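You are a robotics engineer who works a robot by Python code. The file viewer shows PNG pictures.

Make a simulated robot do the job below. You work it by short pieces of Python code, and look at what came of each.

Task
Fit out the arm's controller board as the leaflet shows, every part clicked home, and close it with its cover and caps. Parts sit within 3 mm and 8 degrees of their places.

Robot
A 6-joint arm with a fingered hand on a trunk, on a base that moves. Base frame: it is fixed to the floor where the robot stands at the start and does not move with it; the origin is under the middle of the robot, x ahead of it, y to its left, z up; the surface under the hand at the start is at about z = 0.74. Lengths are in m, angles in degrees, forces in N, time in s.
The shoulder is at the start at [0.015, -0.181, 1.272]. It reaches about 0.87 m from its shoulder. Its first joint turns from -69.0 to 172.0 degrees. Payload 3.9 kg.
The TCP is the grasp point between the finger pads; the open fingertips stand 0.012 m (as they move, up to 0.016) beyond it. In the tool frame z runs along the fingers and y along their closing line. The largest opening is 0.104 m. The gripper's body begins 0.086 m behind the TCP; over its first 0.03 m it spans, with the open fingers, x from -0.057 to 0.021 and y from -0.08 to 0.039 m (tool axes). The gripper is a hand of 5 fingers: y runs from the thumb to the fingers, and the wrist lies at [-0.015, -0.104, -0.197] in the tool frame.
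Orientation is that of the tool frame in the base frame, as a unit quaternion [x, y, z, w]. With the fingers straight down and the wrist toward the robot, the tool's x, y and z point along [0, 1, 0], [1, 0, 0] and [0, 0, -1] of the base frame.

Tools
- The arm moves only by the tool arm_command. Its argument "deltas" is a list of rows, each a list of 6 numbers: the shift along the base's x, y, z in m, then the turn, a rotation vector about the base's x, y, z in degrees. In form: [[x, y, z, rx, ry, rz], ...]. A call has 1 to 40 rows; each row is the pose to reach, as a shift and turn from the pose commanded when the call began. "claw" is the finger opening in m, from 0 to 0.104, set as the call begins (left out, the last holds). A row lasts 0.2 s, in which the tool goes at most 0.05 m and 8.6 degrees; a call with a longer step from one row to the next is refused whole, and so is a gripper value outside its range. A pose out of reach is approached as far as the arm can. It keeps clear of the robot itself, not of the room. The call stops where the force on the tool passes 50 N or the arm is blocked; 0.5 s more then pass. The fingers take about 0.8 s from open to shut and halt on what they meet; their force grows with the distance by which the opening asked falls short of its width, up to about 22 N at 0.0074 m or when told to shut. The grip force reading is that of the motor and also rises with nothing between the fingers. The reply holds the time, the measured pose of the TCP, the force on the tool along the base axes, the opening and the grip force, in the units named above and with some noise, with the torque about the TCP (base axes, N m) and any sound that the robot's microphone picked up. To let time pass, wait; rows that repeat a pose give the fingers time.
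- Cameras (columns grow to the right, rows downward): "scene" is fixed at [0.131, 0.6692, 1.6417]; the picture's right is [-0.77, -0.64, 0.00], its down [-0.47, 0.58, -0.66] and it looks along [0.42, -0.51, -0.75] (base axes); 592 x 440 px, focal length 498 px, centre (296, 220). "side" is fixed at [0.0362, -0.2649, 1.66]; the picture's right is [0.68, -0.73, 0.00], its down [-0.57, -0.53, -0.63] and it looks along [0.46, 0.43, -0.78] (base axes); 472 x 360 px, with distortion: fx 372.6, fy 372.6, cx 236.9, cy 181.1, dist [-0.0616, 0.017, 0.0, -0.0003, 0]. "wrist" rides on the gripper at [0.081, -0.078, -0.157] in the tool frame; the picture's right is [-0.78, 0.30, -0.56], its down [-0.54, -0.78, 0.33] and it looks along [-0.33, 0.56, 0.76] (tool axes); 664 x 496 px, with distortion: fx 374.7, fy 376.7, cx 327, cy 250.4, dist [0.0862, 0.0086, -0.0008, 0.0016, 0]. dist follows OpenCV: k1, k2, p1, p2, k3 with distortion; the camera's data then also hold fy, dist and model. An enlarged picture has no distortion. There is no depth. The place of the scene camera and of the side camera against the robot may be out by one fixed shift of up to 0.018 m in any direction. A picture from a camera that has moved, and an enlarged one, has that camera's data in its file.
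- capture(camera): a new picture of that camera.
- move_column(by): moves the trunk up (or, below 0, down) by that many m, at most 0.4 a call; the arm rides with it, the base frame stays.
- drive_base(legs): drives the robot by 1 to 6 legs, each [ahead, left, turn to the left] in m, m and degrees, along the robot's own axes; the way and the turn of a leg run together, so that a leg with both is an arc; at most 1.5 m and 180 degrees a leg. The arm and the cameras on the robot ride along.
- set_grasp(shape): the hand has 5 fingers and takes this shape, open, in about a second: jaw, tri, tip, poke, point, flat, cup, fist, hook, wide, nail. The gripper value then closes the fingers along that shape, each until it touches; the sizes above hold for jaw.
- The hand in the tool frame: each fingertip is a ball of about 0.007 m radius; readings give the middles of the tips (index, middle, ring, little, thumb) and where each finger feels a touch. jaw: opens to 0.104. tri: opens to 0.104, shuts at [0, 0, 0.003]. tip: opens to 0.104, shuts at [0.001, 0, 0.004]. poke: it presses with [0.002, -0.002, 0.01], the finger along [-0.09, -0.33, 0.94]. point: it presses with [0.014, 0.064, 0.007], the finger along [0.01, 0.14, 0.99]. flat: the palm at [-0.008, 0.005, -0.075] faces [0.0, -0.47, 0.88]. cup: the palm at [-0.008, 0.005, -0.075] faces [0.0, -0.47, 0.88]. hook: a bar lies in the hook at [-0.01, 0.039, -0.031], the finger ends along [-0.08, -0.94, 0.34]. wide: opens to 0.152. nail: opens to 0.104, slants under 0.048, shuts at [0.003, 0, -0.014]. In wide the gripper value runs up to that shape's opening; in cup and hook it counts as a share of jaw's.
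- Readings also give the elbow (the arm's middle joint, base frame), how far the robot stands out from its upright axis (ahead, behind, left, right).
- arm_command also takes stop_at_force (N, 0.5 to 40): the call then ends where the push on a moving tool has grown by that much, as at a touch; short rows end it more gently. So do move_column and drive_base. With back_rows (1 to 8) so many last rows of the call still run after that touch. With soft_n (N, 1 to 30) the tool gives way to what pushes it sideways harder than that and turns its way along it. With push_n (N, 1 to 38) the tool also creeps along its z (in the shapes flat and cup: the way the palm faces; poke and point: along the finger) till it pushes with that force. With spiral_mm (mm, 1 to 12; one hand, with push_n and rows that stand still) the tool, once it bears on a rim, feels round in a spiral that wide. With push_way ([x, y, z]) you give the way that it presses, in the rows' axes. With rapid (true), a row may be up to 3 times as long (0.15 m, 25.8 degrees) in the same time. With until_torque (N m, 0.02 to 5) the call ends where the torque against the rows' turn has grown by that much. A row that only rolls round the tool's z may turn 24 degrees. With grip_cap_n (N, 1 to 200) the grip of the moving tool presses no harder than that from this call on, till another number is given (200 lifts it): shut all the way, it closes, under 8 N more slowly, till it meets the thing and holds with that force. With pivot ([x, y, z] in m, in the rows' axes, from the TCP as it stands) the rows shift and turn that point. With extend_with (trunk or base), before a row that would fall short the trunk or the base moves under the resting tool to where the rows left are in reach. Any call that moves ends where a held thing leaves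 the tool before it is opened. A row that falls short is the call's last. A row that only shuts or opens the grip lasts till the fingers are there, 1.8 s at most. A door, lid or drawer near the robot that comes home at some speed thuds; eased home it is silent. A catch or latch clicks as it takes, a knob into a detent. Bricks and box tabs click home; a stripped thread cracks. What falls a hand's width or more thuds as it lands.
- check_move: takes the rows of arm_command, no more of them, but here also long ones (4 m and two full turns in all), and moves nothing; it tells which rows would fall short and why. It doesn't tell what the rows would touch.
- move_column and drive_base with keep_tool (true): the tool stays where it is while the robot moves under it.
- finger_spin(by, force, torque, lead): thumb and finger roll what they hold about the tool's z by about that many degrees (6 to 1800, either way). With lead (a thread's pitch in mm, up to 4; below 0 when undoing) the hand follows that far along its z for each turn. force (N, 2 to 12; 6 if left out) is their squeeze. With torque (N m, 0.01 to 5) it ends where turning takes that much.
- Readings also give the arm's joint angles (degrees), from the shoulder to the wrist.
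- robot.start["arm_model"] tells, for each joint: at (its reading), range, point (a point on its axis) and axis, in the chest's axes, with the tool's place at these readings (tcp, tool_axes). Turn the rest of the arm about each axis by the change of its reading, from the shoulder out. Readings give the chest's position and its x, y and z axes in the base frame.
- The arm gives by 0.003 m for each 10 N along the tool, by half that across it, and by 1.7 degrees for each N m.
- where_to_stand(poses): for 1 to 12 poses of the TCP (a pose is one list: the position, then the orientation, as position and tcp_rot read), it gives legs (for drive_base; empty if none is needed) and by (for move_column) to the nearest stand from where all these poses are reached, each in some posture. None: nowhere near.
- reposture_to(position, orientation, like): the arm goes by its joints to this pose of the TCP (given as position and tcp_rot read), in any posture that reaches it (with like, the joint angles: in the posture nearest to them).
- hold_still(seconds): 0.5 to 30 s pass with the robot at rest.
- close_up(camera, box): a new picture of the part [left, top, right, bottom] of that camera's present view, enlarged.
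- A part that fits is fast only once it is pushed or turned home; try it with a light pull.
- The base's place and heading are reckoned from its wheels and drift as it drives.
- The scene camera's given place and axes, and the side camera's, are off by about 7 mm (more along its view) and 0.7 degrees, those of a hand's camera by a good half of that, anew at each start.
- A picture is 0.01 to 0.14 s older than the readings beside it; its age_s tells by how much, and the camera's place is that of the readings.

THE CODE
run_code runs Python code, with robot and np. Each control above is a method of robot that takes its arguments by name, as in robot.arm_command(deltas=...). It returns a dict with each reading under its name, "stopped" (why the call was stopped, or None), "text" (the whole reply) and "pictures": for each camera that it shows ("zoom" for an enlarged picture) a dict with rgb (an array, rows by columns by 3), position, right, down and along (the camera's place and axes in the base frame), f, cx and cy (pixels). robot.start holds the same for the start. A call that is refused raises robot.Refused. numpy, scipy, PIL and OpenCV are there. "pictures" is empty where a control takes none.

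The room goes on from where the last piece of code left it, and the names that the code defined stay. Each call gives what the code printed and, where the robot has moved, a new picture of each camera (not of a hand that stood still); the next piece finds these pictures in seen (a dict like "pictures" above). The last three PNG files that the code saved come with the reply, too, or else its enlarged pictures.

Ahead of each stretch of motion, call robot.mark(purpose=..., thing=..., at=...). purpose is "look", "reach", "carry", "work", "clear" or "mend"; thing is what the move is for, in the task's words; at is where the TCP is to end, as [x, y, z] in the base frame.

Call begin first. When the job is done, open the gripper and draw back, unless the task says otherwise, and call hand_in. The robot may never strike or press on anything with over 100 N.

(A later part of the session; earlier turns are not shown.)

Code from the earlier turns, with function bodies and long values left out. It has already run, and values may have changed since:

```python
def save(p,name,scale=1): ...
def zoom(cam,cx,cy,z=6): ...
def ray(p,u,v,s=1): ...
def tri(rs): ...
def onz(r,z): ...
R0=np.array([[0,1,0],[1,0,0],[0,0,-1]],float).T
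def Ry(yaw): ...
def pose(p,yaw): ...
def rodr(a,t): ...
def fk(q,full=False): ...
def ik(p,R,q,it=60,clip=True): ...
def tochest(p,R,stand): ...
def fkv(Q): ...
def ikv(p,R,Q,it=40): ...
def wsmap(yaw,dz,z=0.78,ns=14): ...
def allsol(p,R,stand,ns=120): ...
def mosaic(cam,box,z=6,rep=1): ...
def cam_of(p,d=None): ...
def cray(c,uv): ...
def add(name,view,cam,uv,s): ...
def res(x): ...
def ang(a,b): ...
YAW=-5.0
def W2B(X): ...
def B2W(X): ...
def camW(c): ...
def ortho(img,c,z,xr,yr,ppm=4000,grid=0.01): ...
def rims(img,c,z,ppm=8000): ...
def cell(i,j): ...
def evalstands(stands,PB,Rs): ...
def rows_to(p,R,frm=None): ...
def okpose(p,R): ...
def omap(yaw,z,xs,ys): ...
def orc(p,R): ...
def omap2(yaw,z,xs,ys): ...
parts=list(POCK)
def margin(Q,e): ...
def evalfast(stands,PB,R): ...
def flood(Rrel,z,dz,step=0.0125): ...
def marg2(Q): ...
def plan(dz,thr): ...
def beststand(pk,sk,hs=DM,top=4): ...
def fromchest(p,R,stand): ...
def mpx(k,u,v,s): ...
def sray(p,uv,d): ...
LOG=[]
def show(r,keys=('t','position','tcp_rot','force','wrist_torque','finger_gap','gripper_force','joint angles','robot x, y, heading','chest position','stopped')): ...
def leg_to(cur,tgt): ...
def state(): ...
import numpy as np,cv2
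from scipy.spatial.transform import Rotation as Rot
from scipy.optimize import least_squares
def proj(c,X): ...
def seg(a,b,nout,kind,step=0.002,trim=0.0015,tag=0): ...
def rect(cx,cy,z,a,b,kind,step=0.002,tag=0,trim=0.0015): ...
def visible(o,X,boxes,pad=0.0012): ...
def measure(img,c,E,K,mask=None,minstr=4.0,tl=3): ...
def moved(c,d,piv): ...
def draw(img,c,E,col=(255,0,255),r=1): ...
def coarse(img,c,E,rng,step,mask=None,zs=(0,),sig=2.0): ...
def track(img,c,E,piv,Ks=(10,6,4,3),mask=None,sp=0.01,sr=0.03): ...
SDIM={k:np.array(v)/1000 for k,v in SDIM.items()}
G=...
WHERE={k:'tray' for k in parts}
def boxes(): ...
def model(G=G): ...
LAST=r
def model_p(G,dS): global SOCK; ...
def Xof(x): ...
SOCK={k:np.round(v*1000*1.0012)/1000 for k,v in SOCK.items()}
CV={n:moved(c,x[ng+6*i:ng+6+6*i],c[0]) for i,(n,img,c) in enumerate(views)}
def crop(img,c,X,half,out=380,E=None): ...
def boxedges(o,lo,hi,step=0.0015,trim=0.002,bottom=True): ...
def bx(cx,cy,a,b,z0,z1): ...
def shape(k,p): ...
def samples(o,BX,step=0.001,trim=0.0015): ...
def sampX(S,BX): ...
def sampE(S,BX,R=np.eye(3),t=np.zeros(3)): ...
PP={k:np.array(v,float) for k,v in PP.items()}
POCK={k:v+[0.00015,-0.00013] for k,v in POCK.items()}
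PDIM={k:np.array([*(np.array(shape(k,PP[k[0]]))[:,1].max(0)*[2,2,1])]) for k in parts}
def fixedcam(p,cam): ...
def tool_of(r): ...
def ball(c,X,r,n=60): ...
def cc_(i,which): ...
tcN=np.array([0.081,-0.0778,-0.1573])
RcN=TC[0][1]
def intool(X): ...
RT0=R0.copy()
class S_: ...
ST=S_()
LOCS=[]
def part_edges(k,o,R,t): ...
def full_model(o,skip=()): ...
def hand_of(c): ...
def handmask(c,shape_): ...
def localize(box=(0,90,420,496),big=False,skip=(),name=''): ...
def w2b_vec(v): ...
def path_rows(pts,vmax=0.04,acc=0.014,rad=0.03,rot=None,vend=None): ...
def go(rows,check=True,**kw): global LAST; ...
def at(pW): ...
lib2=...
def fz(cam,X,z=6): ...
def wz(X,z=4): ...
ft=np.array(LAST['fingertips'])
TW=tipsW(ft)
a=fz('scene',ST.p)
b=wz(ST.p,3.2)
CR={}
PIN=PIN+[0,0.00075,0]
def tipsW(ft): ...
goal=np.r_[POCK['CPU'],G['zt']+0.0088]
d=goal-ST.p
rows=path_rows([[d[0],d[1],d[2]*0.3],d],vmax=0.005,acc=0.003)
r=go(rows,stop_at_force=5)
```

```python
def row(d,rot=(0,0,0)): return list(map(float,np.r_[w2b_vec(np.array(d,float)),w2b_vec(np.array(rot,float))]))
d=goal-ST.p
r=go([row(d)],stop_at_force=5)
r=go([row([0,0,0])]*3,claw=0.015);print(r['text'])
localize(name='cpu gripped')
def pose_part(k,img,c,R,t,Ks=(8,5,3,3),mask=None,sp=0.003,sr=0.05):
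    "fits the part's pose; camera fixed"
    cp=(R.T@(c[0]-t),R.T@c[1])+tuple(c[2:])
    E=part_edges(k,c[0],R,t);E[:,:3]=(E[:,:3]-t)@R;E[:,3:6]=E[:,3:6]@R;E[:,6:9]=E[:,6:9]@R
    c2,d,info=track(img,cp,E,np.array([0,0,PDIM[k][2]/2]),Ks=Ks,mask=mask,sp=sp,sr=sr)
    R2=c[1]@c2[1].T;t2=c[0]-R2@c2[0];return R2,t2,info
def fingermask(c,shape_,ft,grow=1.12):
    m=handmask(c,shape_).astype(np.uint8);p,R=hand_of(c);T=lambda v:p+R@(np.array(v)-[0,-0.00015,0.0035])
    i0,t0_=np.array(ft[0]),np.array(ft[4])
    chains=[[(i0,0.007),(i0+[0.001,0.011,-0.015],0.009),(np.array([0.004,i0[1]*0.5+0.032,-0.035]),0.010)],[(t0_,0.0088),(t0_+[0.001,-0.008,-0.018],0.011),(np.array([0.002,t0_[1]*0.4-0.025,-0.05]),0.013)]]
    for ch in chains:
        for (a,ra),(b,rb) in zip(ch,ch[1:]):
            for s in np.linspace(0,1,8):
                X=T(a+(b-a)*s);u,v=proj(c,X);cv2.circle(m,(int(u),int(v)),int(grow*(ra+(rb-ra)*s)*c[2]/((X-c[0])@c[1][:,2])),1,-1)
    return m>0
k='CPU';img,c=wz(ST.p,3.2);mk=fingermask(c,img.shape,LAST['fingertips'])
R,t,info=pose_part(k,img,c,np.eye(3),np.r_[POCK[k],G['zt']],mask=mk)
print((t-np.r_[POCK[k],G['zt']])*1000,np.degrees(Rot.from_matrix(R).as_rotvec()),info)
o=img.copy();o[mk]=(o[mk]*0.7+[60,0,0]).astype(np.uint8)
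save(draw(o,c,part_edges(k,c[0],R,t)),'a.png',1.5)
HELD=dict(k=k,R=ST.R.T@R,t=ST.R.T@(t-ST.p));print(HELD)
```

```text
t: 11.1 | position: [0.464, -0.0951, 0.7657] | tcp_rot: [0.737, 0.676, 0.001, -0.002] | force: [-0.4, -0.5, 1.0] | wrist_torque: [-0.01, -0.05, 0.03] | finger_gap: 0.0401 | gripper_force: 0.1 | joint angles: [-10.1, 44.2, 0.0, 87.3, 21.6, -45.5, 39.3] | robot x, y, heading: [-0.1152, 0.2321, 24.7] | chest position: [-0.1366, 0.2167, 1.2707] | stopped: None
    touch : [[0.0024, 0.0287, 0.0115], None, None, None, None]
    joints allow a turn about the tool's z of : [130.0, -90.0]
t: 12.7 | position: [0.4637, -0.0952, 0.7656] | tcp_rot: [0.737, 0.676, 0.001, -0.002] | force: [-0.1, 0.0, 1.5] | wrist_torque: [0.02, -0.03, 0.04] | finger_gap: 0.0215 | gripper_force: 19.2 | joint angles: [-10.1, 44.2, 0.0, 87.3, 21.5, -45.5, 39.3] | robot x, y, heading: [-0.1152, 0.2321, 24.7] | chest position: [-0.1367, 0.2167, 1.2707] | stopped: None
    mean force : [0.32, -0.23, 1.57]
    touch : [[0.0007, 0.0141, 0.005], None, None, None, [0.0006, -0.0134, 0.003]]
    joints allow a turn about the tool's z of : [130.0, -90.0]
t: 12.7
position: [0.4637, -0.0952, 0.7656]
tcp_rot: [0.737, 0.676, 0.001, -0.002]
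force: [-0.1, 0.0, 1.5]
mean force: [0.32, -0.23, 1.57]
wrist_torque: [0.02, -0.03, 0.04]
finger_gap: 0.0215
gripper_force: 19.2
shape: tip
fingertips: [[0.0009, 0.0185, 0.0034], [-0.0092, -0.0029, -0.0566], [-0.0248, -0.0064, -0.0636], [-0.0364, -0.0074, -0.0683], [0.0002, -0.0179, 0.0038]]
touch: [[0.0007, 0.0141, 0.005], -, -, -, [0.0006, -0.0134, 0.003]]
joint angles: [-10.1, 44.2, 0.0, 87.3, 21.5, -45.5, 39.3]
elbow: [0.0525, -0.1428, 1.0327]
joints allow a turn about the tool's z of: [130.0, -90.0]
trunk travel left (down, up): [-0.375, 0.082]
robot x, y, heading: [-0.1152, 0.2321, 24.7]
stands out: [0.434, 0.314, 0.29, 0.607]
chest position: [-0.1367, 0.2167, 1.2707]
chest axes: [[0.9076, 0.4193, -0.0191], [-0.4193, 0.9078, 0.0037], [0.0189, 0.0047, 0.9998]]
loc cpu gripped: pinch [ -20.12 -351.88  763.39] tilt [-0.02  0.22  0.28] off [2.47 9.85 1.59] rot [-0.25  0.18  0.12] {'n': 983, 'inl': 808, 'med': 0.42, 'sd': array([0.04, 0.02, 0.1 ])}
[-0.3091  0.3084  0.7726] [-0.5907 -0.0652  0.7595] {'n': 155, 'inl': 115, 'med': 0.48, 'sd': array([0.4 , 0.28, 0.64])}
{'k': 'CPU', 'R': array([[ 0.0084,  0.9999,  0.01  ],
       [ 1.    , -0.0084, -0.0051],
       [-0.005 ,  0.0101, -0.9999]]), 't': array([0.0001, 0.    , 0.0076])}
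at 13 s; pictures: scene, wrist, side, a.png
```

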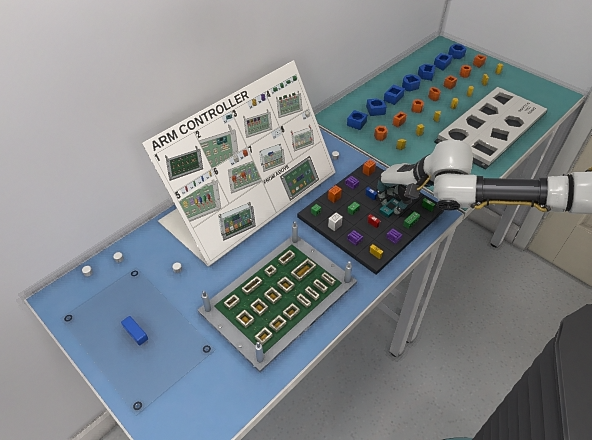

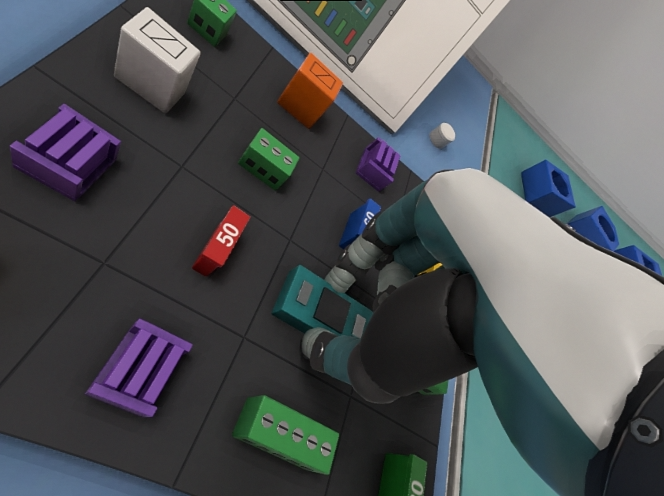

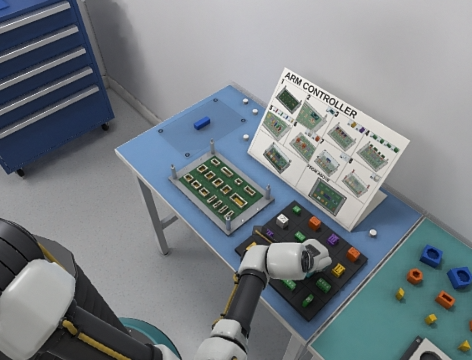

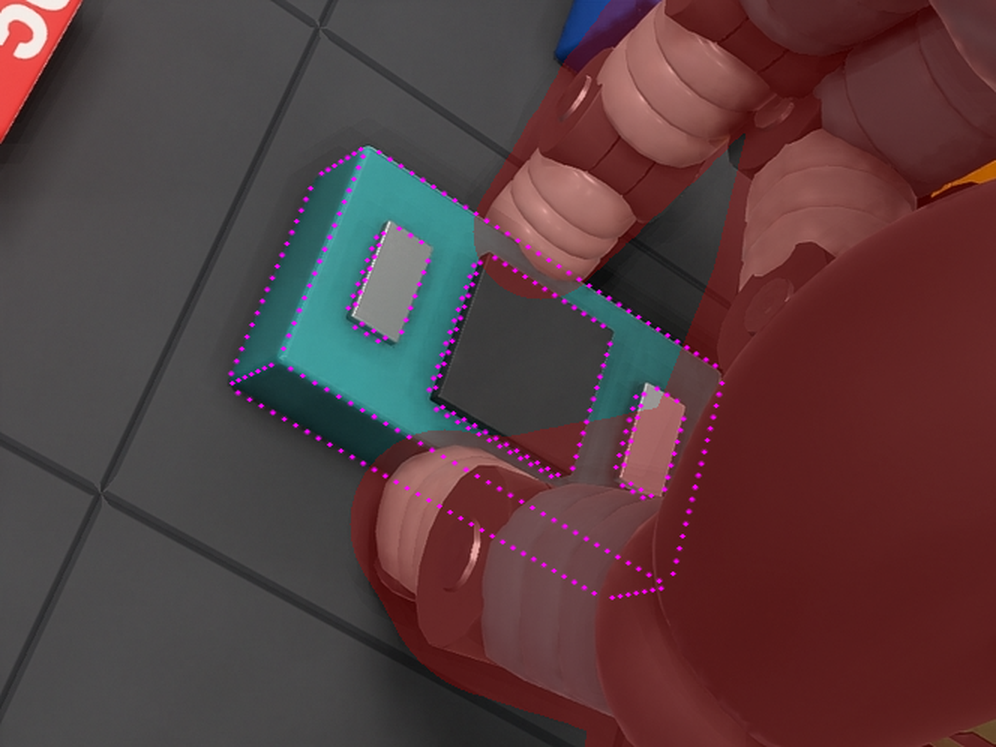

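```python
def fit_part(k,vs,R,t,sp=(0.002,0.002,0.002),sr=(0.03,0.03,0.03),Kmm=(1.6,1.0,0.6,0.5),piv=None,extra=None):
    "vs: list of (img,cam,mask); returns R,t fitted over all views"
    pv=t+R@np.array([0,0,PDIM[k][2]*0.6]) if piv is None else piv
    def app(d): Rd=Rot.from_rotvec(d[3:]).as_matrix();return Rd@R,Rd@(t-pv)+pv+d[:3]
    d=np.zeros(6)
    for K in Kmm:
        R1,t1=app(d);ms=[]
        for img,c,mk in vs:
            E=part_edges(k,c[0],R1,t1) if extra is None else extra(c[0],R1,t1)
            sc=c[2]/np.linalg.norm(c[0]-t1)/1000
            idx,uv,n,st=measure(img,c,E,max(2.2,K*sc),mk,tl=max(1.5,0.4*sc))
            ms.append((c,(E[idx,:3]-t1)@R1,uv,n,max(1.0,0.2*sc)))
        def f(d):
            R2,t2=app(d);return np.r_[np.concatenate([((proj(c,X@R2.T+t2)-uv)*n).sum(1)/s for c,X,uv,n,s in ms]),0]
        def ff(d):
            r=f(d);return np.r_[np.sign(r)*np.sqrt(np.log1p((r/0.6)**2))*0.6*0.6,d[:3]/np.array(sp)*0.3,d[3:]/np.array(sr)*0.3]
        d=least_squares(ff,d,x_scale=[1e-3]*3+[0.02]*3).x
    r=f(d);o=0;info=[]
    for m in ms: rr=np.abs(r[o:o+len(m[1])]);o+=len(rr);info.append((len(rr),int((rr<0.8).sum())))
    return (*app(d),info)
def handmask3d(c,shape_,ft):
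    m=np.zeros(shape_[:2],np.uint8);p,R=ST.p,ST.R;T=lambda v:p+R@(np.array(v)-[0,-0.00015,0.0035])
    i0,t0_=np.array(ft[0]),np.array(ft[4]);A=np.array
    chains=[[(i0,0.007),(i0+[0.001,0.011,-0.015],0.009),(A([0.004,i0[1]*0.5+0.032,-0.035]),0.010),(A([0.008,0.03,-0.08]),0.012)],[(t0_,0.0088),(t0_+[0.001,-0.008,-0.018],0.011),(A([0.002,t0_[1]*0.4-0.025,-0.05]),0.013),(A([0.0,-0.035,-0.075]),0.02),(A([0,-0.04,-0.1]),0.02)],
      [(A([0.0,0.02,-0.095]),0.022),(A([-0.005,-0.06,-0.15]),0.033)],[(A([0.088,-0.088,-0.172]),0.024),(A([0.09,-0.09,-0.18]),0.024)],[(A([-0.015,-0.08,-0.18]),0.045),(A([-0.015,-0.12,-0.21]),0.05)]]
    for ch in chains:
        for (a,ra),(b,rb) in zip(ch,ch[1:]):
            for s in np.linspace(0,1,10):
                X=T(a+(b-a)*s);u,v=proj(c,X);cv2.circle(m,(int(u),int(v)),int(1.1*(ra+(rb-ra)*s)*c[2]/((X-c[0])@c[1][:,2])),1,-1)
    return m>0
def partviews(X,z=3.6):
    ft=LAST['fingertips'];iw,cw=wz(X,z);is_,cs=fz('scene',X)
    return [(iw,cw,fingermask(cw,iw.shape,ft)),(is_,cs,handmask3d(cs,is_.shape,ft))]
def showfit(k,vs,R,t,name='a.png',half=0.04,more=None,out=640):
    ims=[]
    for img,c,mk in vs:
        o,c2=crop(img,c,t+[0,0,0.002],half,out)
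        o=draw(o,c2,part_edges(k,c[0],R,t))
        if more is not None:o=draw(o,c2,more,(0,255,255))
        ims.append(o)
    save(np.hstack(ims),name)
def rv(R): return np.degrees(Rot.from_matrix(R).as_rotvec()).round(2)
def grasp_ref(k,pk=None):
    global HELD
    t0=np.r_[POCK[pk or k],G['zt']];vs=partviews(t0+[0,0,0.008])
    R,t,info=fit_part(k,vs,np.eye(3),t0,sp=(0.0005,0.0005,0.0003),sr=(0.015,0.015,0.02))
    print('in pocket: shift',((t-t0)*1000).round(2),'rot',rv(R),info)
    HELD=dict(k=k,R=ST.R.T@R,t=ST.R.T@(t-ST.p));print('in hand',(HELD['t']*1000).round(2))
    return vs,R,t
vs,R,t=grasp_ref('CPU');showfit('CPU',vs,R,t,'b.png')
WHERE['CPU']='hand'
def carry(k,hover=0.018,zc=0.852,via=()):
    tgt=np.r_[SOCK[k],G['zr']+hover]-ST.R@HELD['t']
    robot.mark(purpose='carry',thing=NAME[k],at=at(tgt-[0,0,hover]))
    p=ST.p;pts=[[p[0],p[1],zc]]+[[v[0],v[1],zc] for v in via]+[[tgt[0],tgt[1],zc],tgt]
    return go(path_rows([np.array(q)-p for q in pts],rad=0.04))
NAME={'CPU':'teal processor module','D1':'purple driver','D2':'yellow driver','D3':'purple driver','D4':'purple driver','T2':'2-way terminal block','T3':'3-way terminal block','T4':'4-way terminal block','T5':'5-way terminal block','Fy':'yellow fuse','Fb':'blue fuse','Fg':'green fuse','Fr':'red fuse','R1':'orange relay','R2':'white relay','R3':'orange relay'}
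r=carry('CPU',hover=0.02);print(r.get('touch'),r['fingertips'])
localize(name='cpu over socket',big=True);save(draw(ST.img,ST.c,ST.E),'a.png',0.8)
def held_fit(k,name='c.png'):
    R0_,t0=ST.R@HELD['R'],ST.p+ST.R@HELD['t'];vs=partviews(t0)
    R,t,info=fit_part(k,vs,R0_,t0,sp=(0.001,0.001,0.001),sr=(0.05,0.02,0.02))
    print('slip in hand',((t-t0)*1000).round(2),rv(R@R0_.T),info,'| to socket',((t-np.r_[SOCK[k],G['zr']])*1000).round(2),'rot',rv(R))
    showfit(k,vs,R,t,name,more=rect(*SOCK[k],G['zr'],*SDIM[k],1,0.001));return R,t
R,t=held_fit('CPU')
```

```text
in pocket: shift [ 0.12  0.01 -0.01] rot [-0.74 -0.3   0.14] [(152, 107), (196, 154)]
in hand [-0.21  0.47  8.33]
t: 16.6 | position: [0.513, 0.1755, 0.7942] | tcp_rot: [0.737, 0.676, 0.0, -0.002] | force: [-0.5, 0.7, -0.9] | wrist_torque: [0.01, -0.05, -0.01] | finger_gap: 0.021 | gripper_force: 19.7 | joint angles: [19.3, 4.8, 0.0, 78.7, -13.9, -64.7, 31.8] | robot x, y, heading: [-0.1152, 0.2321, 24.7] | chest position: [-0.1363, 0.2191, 1.2702] | stopped: None
    touch : [[0.0006, 0.014, 0.0046], None, None, None, [0.0013, -0.0135, 0.0036]]
    joints allow a turn about the tool's z of : [90.0, -110.0]
[[0.0006, 0.014, 0.0046], None, None, None, [0.0013, -0.0135, 0.0036]] [[0.0005, 0.0181, 0.0037], [-0.0086, -0.0014, -0.0589], [-0.0253, -0.0038, -0.0662], [-0.0367, -0.005, -0.0711], [0.0009, -0.0187, 0.003]]
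loc cpu over socket: pinch [  2.2  -77.16 791.06] tilt [0.11 0.3  0.28] off [-1.35  9.27  1.06] rot [-0.16  0.1   0.13] {'n': 664, 'inl': 637, 'med': 0.14, 'sd': array([0.05, 0.04, 0.08])}
slip in hand [ 1.   -0.26 -1.52] [ 1.11 -0.92 -3.18] [(147, 108), (19, 8)] | to socket [-0.39  0.39 18.51] rot [ 0.49 -1.14 -3.05]
at 17 s; pictures: scene, wrist, side, b.png, a.png, c.png
```

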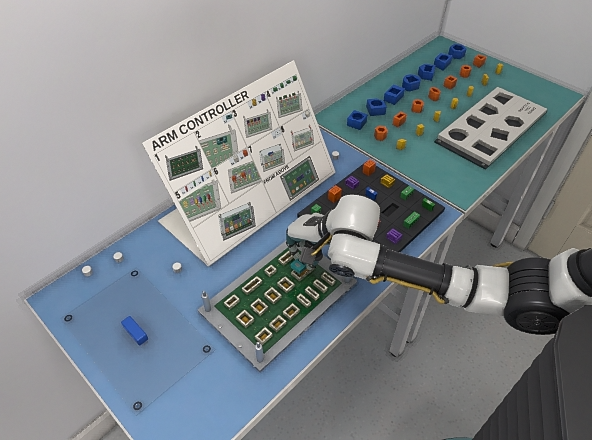

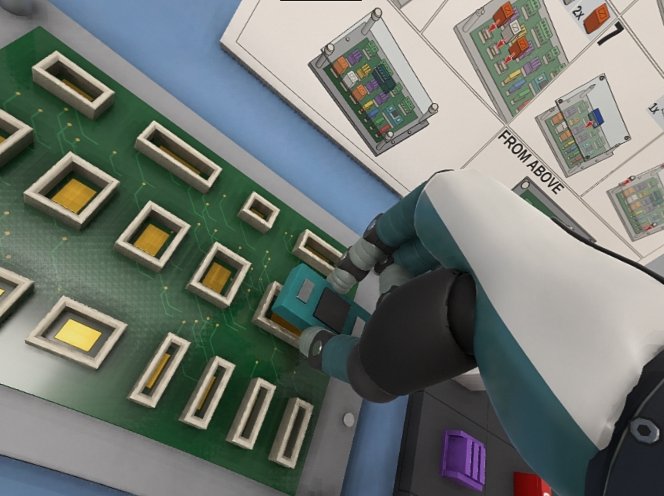

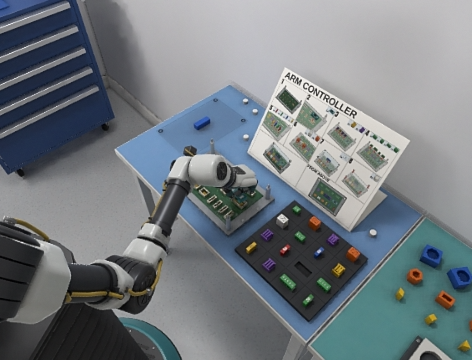

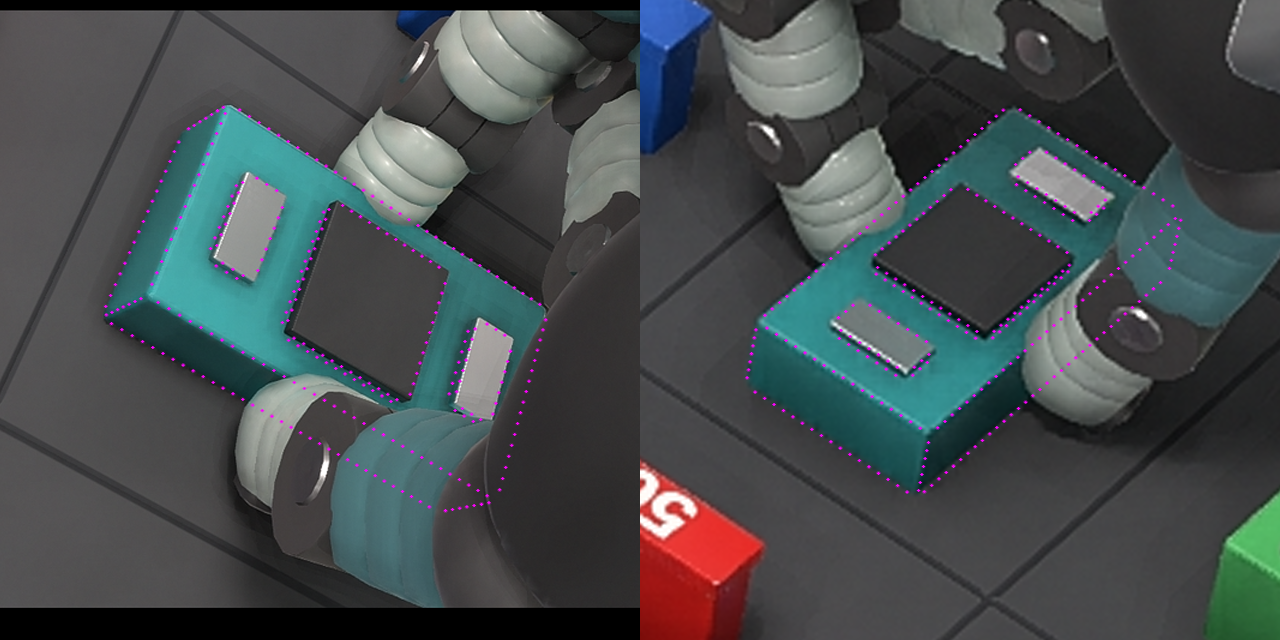

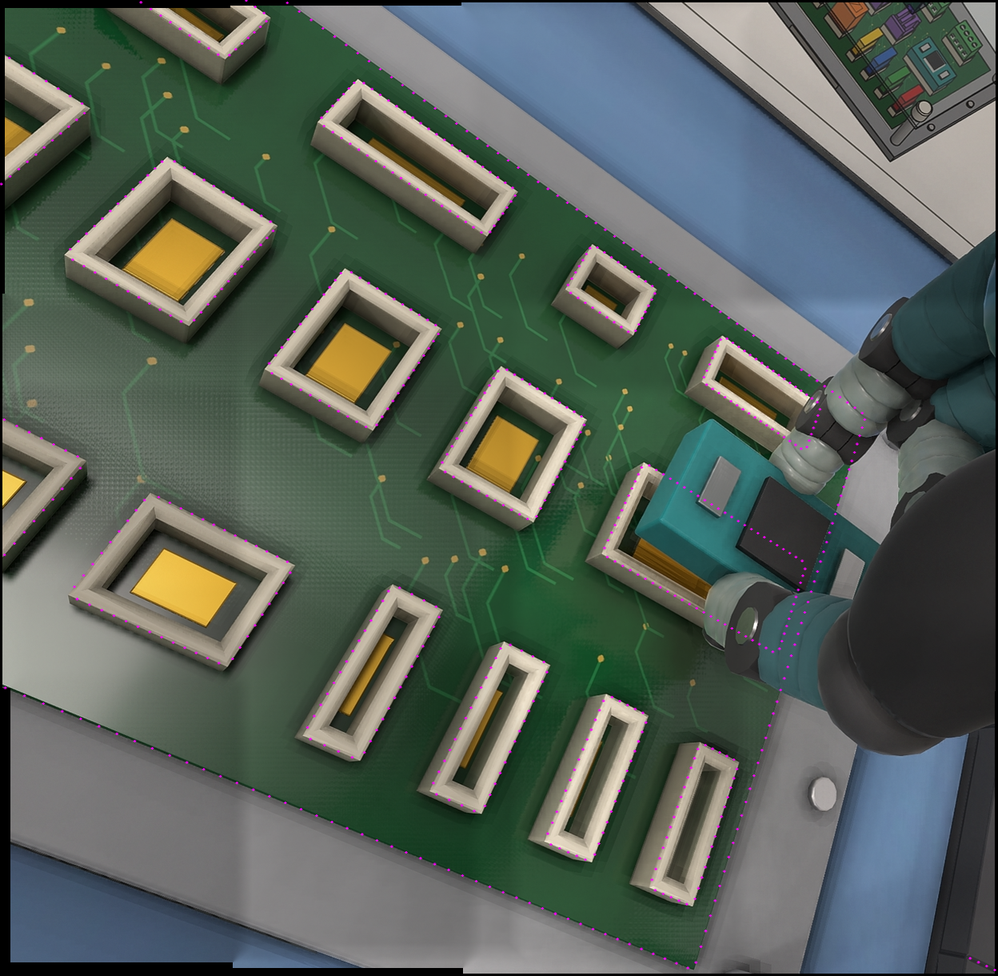

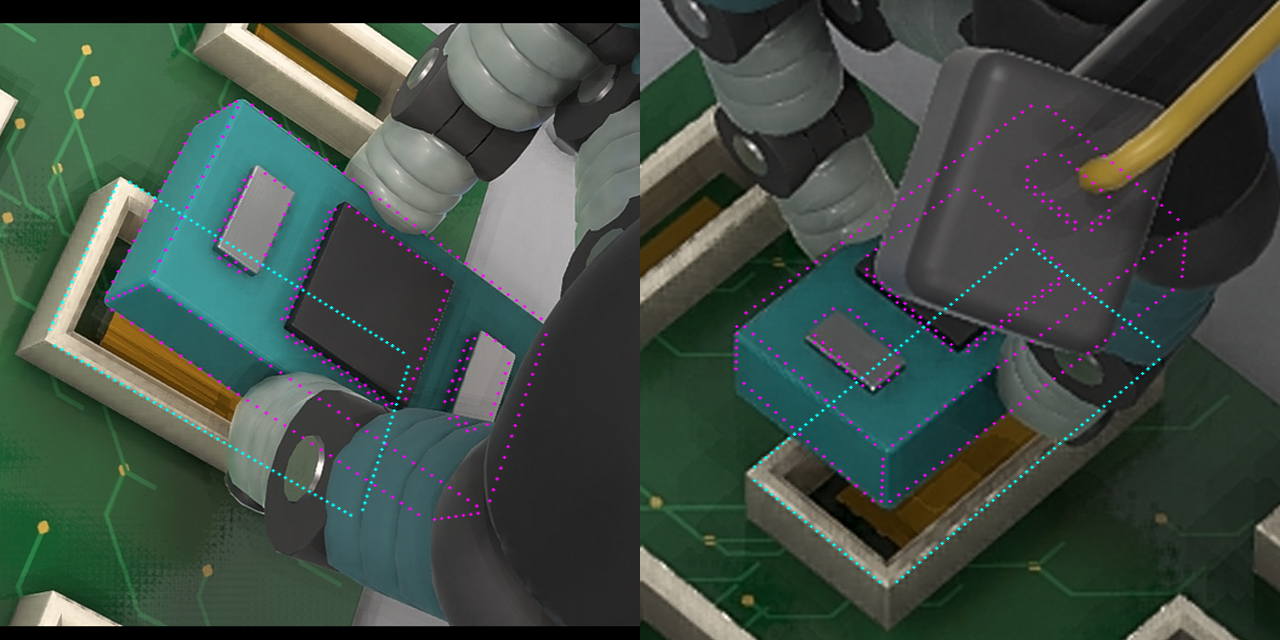

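```python
def handmask3d(c,shape_,ft):
    m=np.zeros(shape_[:2],np.uint8);p,R=ST.p,ST.R;T=lambda v:p+R@(np.array(v)-[0,-0.00015,0.0035])
    i0,t0_=np.array(ft[0]),np.array(ft[4]);A=np.array
    chains=[[(i0+[0,0.002,0],0.006),(i0+[0.001,0.011,-0.015],0.008),(A([0.004,i0[1]*0.5+0.032,-0.035]),0.009),(A([0.008,0.03,-0.08]),0.011)],[(t0_,0.008),(t0_+[0.001,-0.006,-0.018],0.009),(A([0.002,t0_[1]*0.4-0.025,-0.05]),0.011),(A([0.0,-0.035,-0.075]),0.016),(A([0,-0.04,-0.1]),0.016)],
      [(A([-0.005,0.02,-0.1]),0.018),(A([-0.01,-0.06,-0.15]),0.028)],[(A([-0.015,-0.08,-0.18]),0.035),(A([-0.015,-0.12,-0.21]),0.045)]]
    for ch in chains:
        for (a,ra),(b,rb) in zip(ch,ch[1:]):
            for s in np.linspace(0,1,10):
                X=T(a+(b-a)*s);u,v=proj(c,X);cv2.circle(m,(int(u),int(v)),int(1.05*(ra+(rb-ra)*s)*c[2]/((X-c[0])@c[1][:,2])),1,-1)
    o,Rc=ST.c[:2]
    V=np.array([o+Rc@[a*0.0135,b*0.0135,z] for a in(1,-1) for b in(1,-1) for z in(-0.002,-0.03)])
    cv2.fillConvexPoly(m,cv2.convexHull(proj(c,V).astype(np.int32)),1)
    return m>0
vs=partviews(t)
o=vs[1][0].copy();mk=vs[1][2];o[mk]=(o[mk]*0.7+[60,0,0]).astype(np.uint8);save(o,'a.png',2)
sv=fz('side',t);save(sv[0],'b.png',2)
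R0_,t0=ST.R@HELD['R'],ST.p+ST.R@HELD['t']
for roll in(-6,-3,0,3):
    Rr=Rot.from_euler('x',roll,degrees=True).as_matrix()
    R,t,info=fit_part('CPU',vs,Rr@R0_,ST.p+Rr@(t0-ST.p),sp=(0.002,0.002,0.002),sr=(0.1,0.05,0.05),Kmm=(2.5,1.6,1.0,0.6,0.5))
    print(roll,((t-t0)*1000).round(2),rv(R),info)
    if roll==-3: showfit('CPU',vs,R,t,'c.png')
```

```text
-6 [ 1.14 -0.34 -1.71] [ 0.47 -1.33 -2.98] [(147, 110), (78, 32)]
-3 [ 1.14 -0.34 -1.71] [ 0.47 -1.33 -2.98] [(148, 111), (78, 32)]
0 [ 1.14 -0.34 -1.71] [ 0.47 -1.32 -2.98] [(148, 112), (78, 32)]
3 [ 1.14 -0.34 -1.72] [ 0.48 -1.32 -2.98] [(148, 112), (78, 32)]
at 17 s; pictures: a.png, b.png, c.png
```

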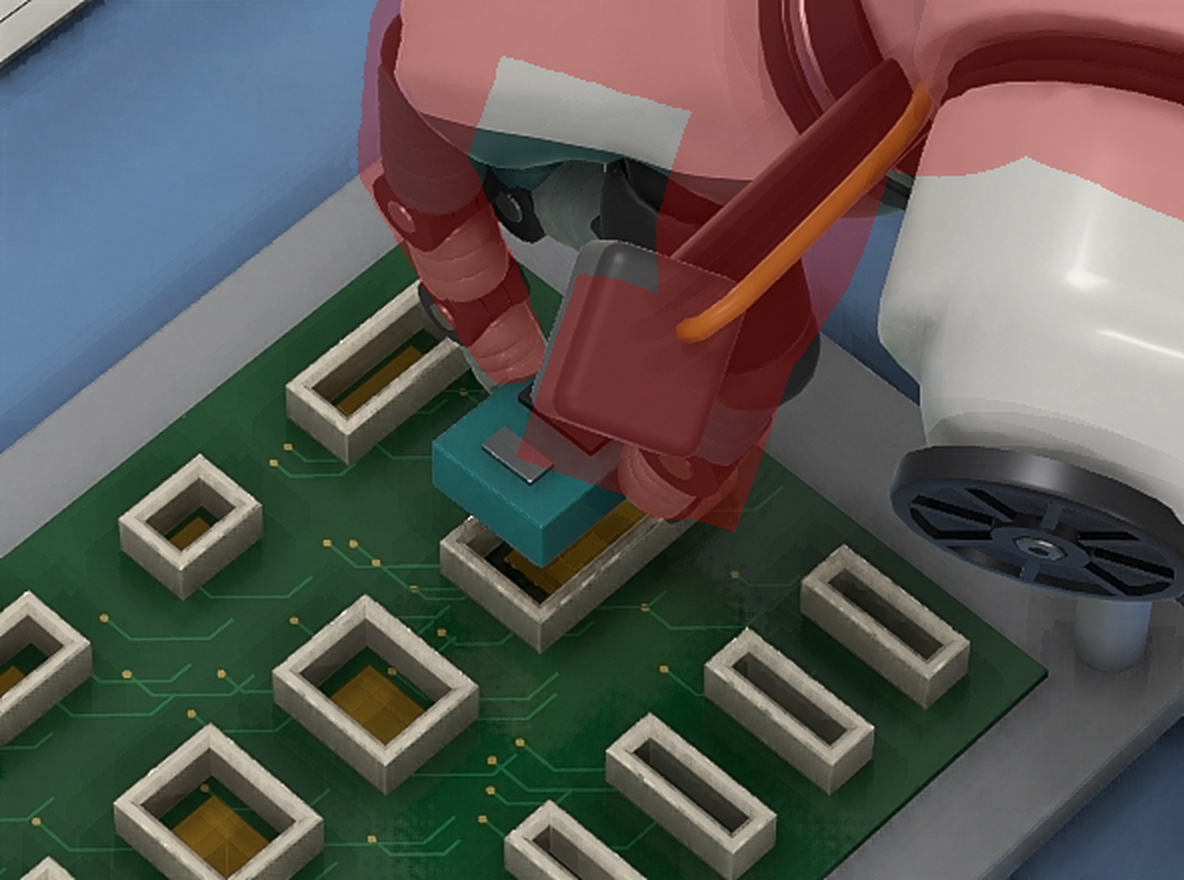

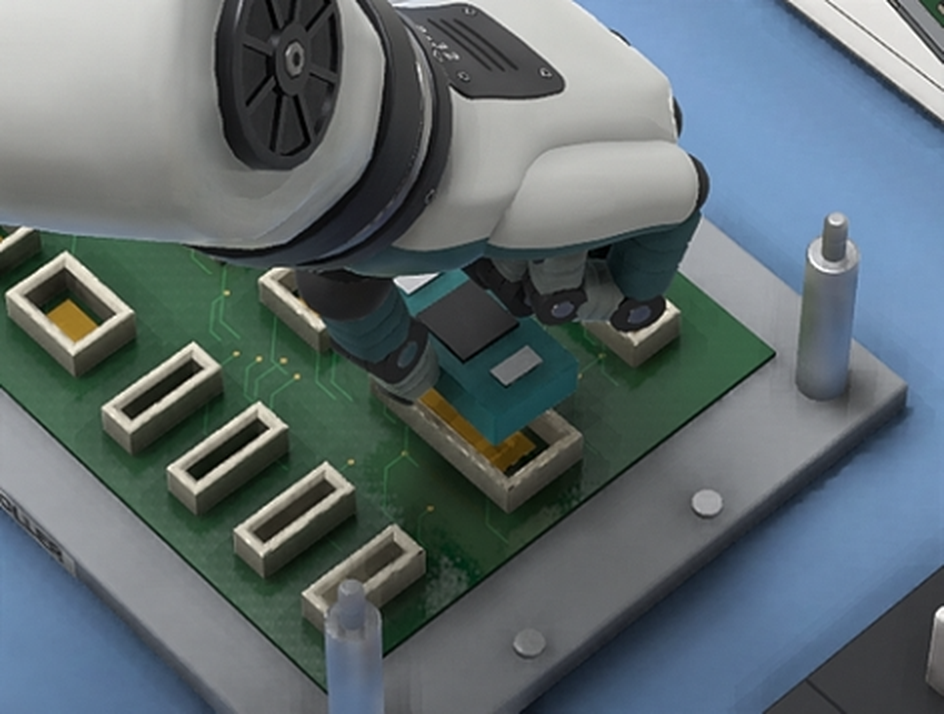

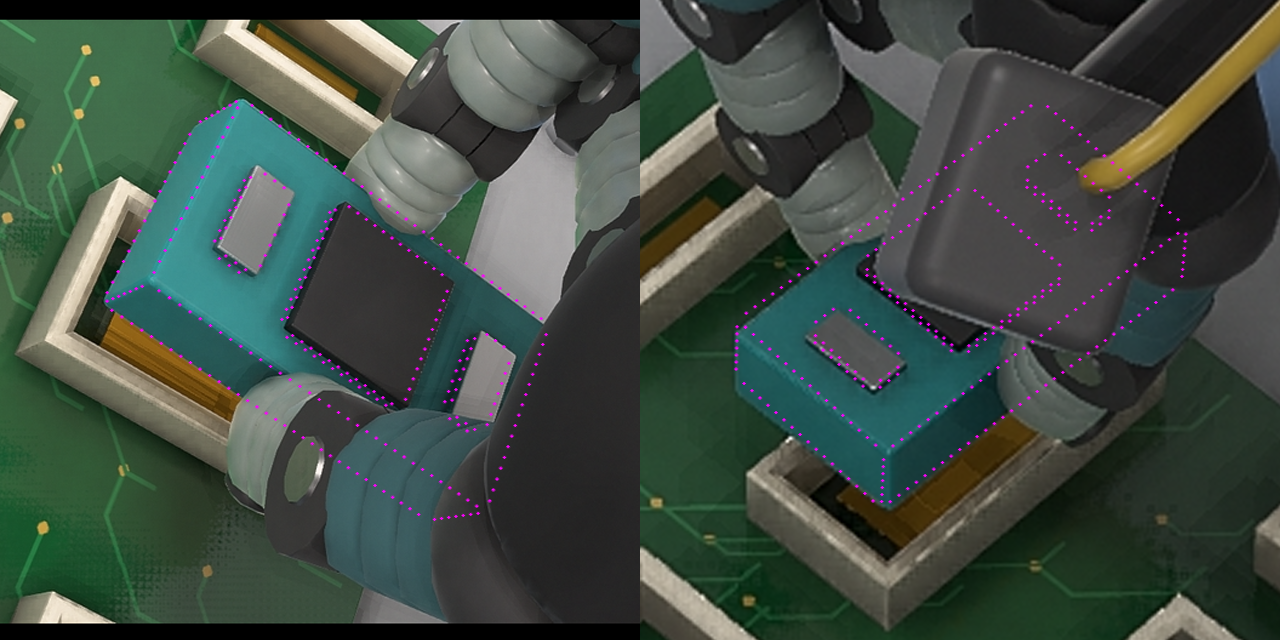

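```python
def handmask(c,shape_):
    m=np.zeros(shape_[:2],np.uint8)
    poly=np.array([(440,168),(664,200),(900,700),(480,700),(470,385),(395,410),(355,390),(358,345),(376,308),(372,288),(385,235),(410,185)],float)
    uv=(poly-[327,250.4])/374.7;uv/= (1+0.0862*(uv**2).sum(1,keepdims=True))
    cv2.fillPoly(m,[(uv*c[2]+[c[3],c[4]]).astype(np.int32)],1);return m>0
def handmask3d(c,shape_,ft):
    m=np.zeros(shape_[:2],np.uint8);p,R=ST.p,ST.R;T=lambda v:p+R@(np.array(v)-[0,-0.00015,0.0035])
    i0,t0_=np.array(ft[0]),np.array(ft[4]);A=np.array
    chains=[[(i0+[0,0.002,0],0.005),(i0+[0.001,0.011,-0.015],0.007)],[(t0_,0.008),(t0_+[0.001,-0.006,-0.018],0.009),(A([0.002,t0_[1]*0.4-0.025,-0.05]),0.011),(A([0.0,-0.035,-0.075]),0.016),(A([0,-0.04,-0.1]),0.016)],
      [(A([0.005,0.02,-0.1]),0.012),(A([0.0,-0.06,-0.15]),0.022)],[(A([-0.035,0.015,-0.1]),0.012),(A([-0.025,-0.06,-0.15]),0.022)],[(A([-0.015,-0.08,-0.18]),0.035),(A([-0.015,-0.12,-0.21]),0.04)]]
    for ch in chains:
        for (a,ra),(b,rb) in zip(ch,ch[1:]):
            for s in np.linspace(0,1,10):
                X=T(a+(b-a)*s);u,v=proj(c,X);cv2.circle(m,(int(u),int(v)),int(1.05*(ra+(rb-ra)*s)*c[2]/((X-c[0])@c[1][:,2])),1,-1)
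    o,Rc=ST.c[:2];o=o+R@[-0.003,0.005,0.002]
    V=np.array([o+Rc@[a*0.012,b*0.012,z] for a in(1,-1) for b in(1,-1) for z in(-0.002,-0.03)])
    cv2.fillConvexPoly(m,cv2.convexHull(proj(c,V).astype(np.int32)),1)
    return m>0
def partviews(X,z=3.6,side=True):
    ft=LAST['fingertips'];iw,cw=wz(X,z);vs=[(iw,cw,fingermask(cw,iw.shape,ft,1.03))]
    for cam in('scene','side')[:1+side]:
        a=[fz(cam,X) for _ in range(2)];i=np.mean([q[0] for q in a],0).astype(np.uint8);c=a[0][1]
        vs.append((i,c,handmask3d(c,i.shape,ft)))
    return vs
def showfit(k,vs,R,t,name='a.png',half=0.04,more=None,out=540):
    ims=[]
    for img,c,mk in vs:
        img=img.copy();img[mk]=(img[mk]*0.85+[30,0,0]).astype(np.uint8)
        o,c2=crop(img,c,t+[0,0,0.002],half,out)
        o=draw(o,c2,part_edges(k,c[0],R,t))
        if more is not None:o=draw(o,c2,more,(0,255,255))
        ims.append(o)
    save(np.hstack(ims),name)
vs=partviews(t)
for roll in(-6,-3,0,3):
    Rr=Rot.from_euler('x',roll,degrees=True).as_matrix()
    R,t,info=fit_part('CPU',vs,Rr@R0_,ST.p+Rr@(t0-ST.p),sp=(0.002,0.002,0.002),sr=(0.1,0.05,0.05),Kmm=(2.5,1.6,1.0,0.6,0.5))
    print(roll,((t-t0)*1000).round(2),rv(R),info)
    if roll==-3: showfit('CPU',vs,R,t,'c.png')
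```

```text
-6 [-0.16  0.35  0.57] [-0.17 -0.32 -2.81] [(163, 109), (87, 29), (167, 107)]
-3 [-0.15  0.34  0.56] [-0.17 -0.32 -2.8 ] [(164, 109), (87, 29), (168, 111)]
0 [-0.14  0.34  0.55] [-0.16 -0.34 -2.8 ] [(163, 109), (87, 29), (168, 109)]
3 [-0.15  0.34  0.56] [-0.16 -0.32 -2.8 ] [(164, 109), (86, 29), (168, 110)]
at 17 s; pictures: c.png
```

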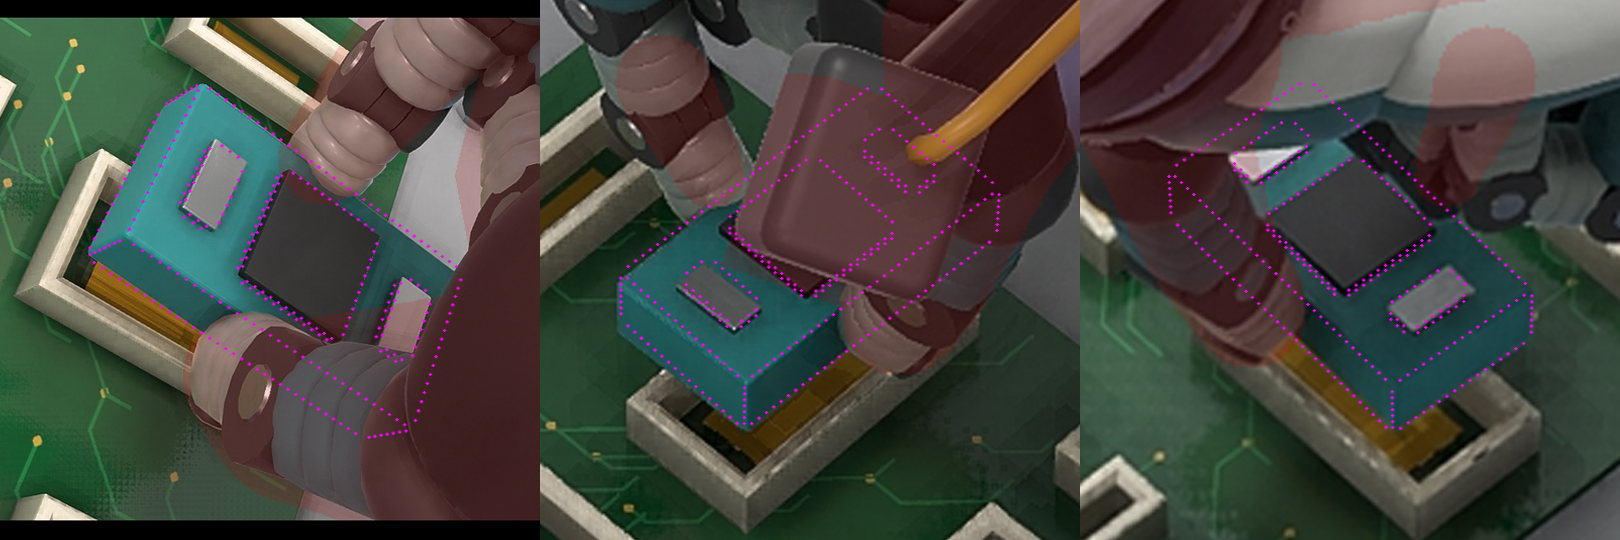

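```python
Rp,tp=R,t
X=np.r_[POCK['CPU'],G['zt']]
a=fz('scene',X);b=fz('side',X)
o1=ortho(a[0],a[1],G['zt'],(X[0]-0.025,X[0]+0.025),(X[1]-0.035,X[1]+0.035),10000,0.005);o2=ortho(b[0],b[1],G['zt'],(X[0]-0.025,X[0]+0.025),(X[1]-0.035,X[1]+0.035),10000,0.005)
save(np.clip(np.hstack([o1,o2]).astype(float)*1.8,0,255).astype(np.uint8),'a.png')
print((a[1][0]-X)/np.abs(a[1][0]-X)[2],(b[1][0]-X)/np.abs(b[1][0]-X)[2])
X=np.r_[SOCK['R3'],G['zr']];a=wz(X,5)
o1=ortho(a[0],a[1],G['zr'],(X[0]-0.017,X[0]+0.017),(X[1]-0.02,X[1]+0.02),20000,0.002)
X=np.r_[SOCK['Fg'],G['zr']];a=wz(X,5)
o2=ortho(a[0],a[1],G['zr'],(X[0]-0.017,X[0]+0.017),(X[1]-0.015,X[1]+0.015),20000,0.002)
print(ST.c[0]);save(np.hstack([o1,o2]),'b.png')
```

```text
[-0.4614  0.8382  1.    ] [-0.4601 -0.2271  1.    ]
[-0.0821  0.0059  0.9535]
at 17 s; pictures: a.png, b.png
```

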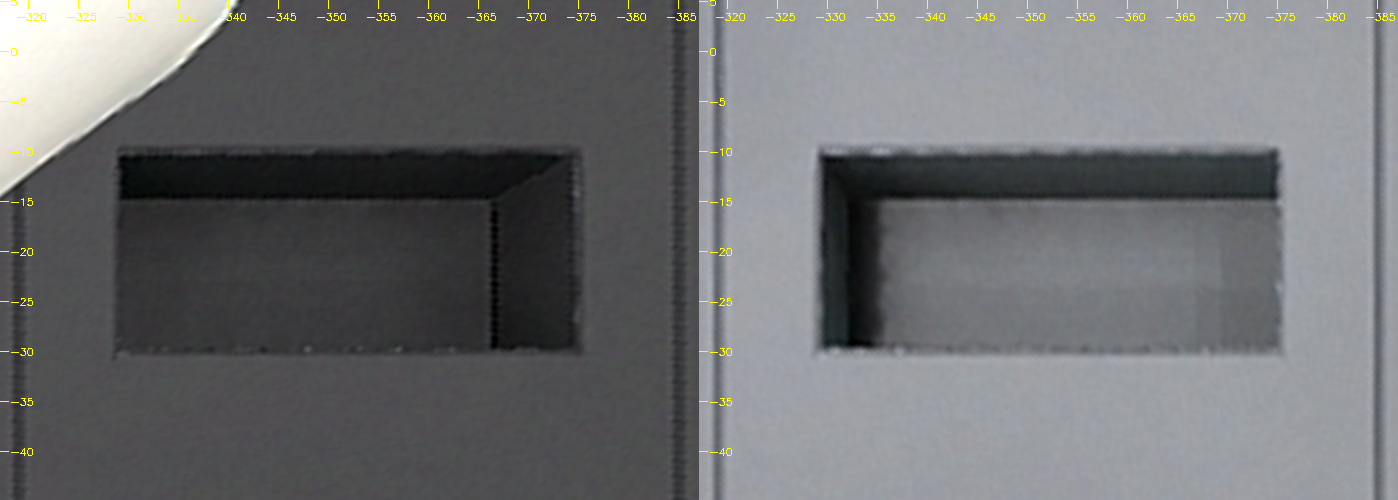

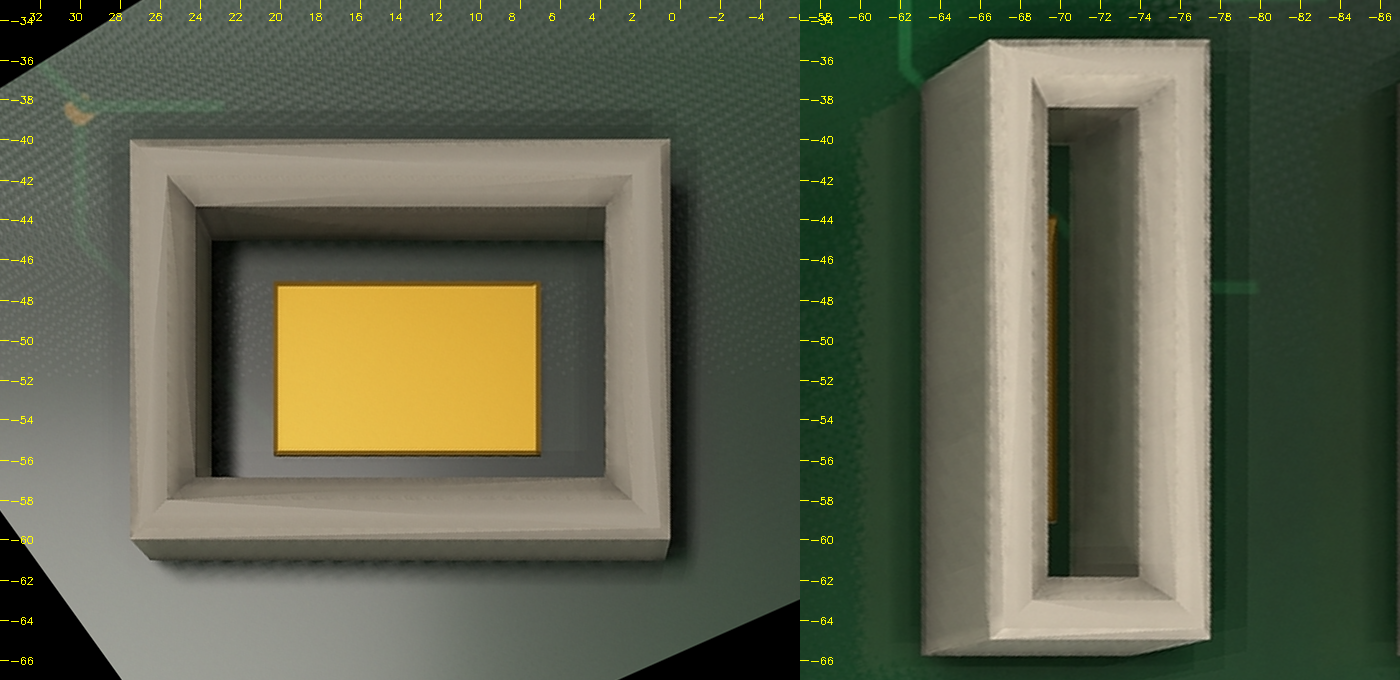

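```python
def tcp_off():
    "robot's TCP relative to my pinch point, in W"
    return ST.R@np.array([0,0.00015,-0.0035])
def align_delta(R,t,target,rotmask=(1,1,1)):
    rvv=-np.degrees(Rot.from_matrix(R).as_rotvec())*np.array(rotmask);Rd=Rot.from_rotvec(np.radians(rvv)).as_matrix()
    tcp=ST.p+tcp_off();return target-(tcp+Rd@(t-tcp)),rvv
HELD=dict(k='CPU',R=ST.R.T@Rp,t=ST.R.T@(tp-ST.p))
d,rot=align_delta(Rp,tp,np.r_[SOCK['CPU'],G['zr']+0.0115],(0,0,1));print(d,rot)
r=go([row(d*0.5,rot*0.7),row(d,rot),row(d,rot)],stop_at_force=5)
def held_fit(k,name='c.png',side=True,sock=None):
    global HELD
    R0_,t0=ST.R@HELD['R'],ST.p+ST.R@HELD['t'];vs=partviews(t0+[0,0,0.005],side=side)
    R,t,info=fit_part(k,vs,R0_,t0,sp=(0.0007,0.0007,0.0004),sr=(0.05,0.03,0.05),Kmm=(2.0,1.4,0.9,0.6,0.5))
    s=SOCK[sock or k]
    print('slip in hand',((t-t0)*1000).round(2),rv(R@R0_.T),info,'| to socket',((t-np.r_[s,G['zr']])*1000).round(2),'rot',rv(R))
    HELD=dict(k=k,R=ST.R.T@R,t=ST.R.T@(t-ST.p))
    showfit(k,vs,R,t,name,half=0.04 if k=='CPU' else 0.032,more=rect(*s,G['zr'],*SDIM[k],1,0.001));return R,t
localize(name='cpu at mouth');R,t=held_fit('CPU')
```

```text
[ 0.0015 -0.001  -0.0091] [0.     0.     2.8028]
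t: 17.5 | position: [0.514, 0.1746, 0.7839] | tcp_rot: [0.722, 0.692, -0.001, -0.002] | force: [0.7, 0.1, -1.0] | wrist_torque: [0.01, 0.01, 0.02] | finger_gap: 0.0221 | gripper_force: 20.5 | joint angles: [19.3, 5.4, 0.0, 77.2, -12.1, -62.4, 29.5] | robot x, y, heading: [-0.1152, 0.2321, 24.7] | chest position: [-0.1362, 0.2189, 1.2702] | stopped: None
    touch : [[0.0032, 0.0138, 0.0042], None, None, None, [0.0016, -0.0135, 0.0022]]
    joints allow a turn about the tool's z of : [90.0, -100.0]
loc cpu at mouth: pinch [  4.35 -78.32 781.85] tilt [-0.01  0.25  2.69] off [-1.    9.78  1.2 ] rot [-0.06  0.12  0.17] {'n': 640, 'inl': 610, 'med': 0.14, 'sd': array([0.04, 0.04, 0.08])}
slip in hand [ 0.    0.71 -0.6 ] [0.9  1.32 7.03] [(184, 113), (144, 115), (166, 126)] | to socket [ 0.63  0.53 10.78] rot [0.64 0.93 6.65]
at 17 s; pictures: scene, wrist, side, c.png
```

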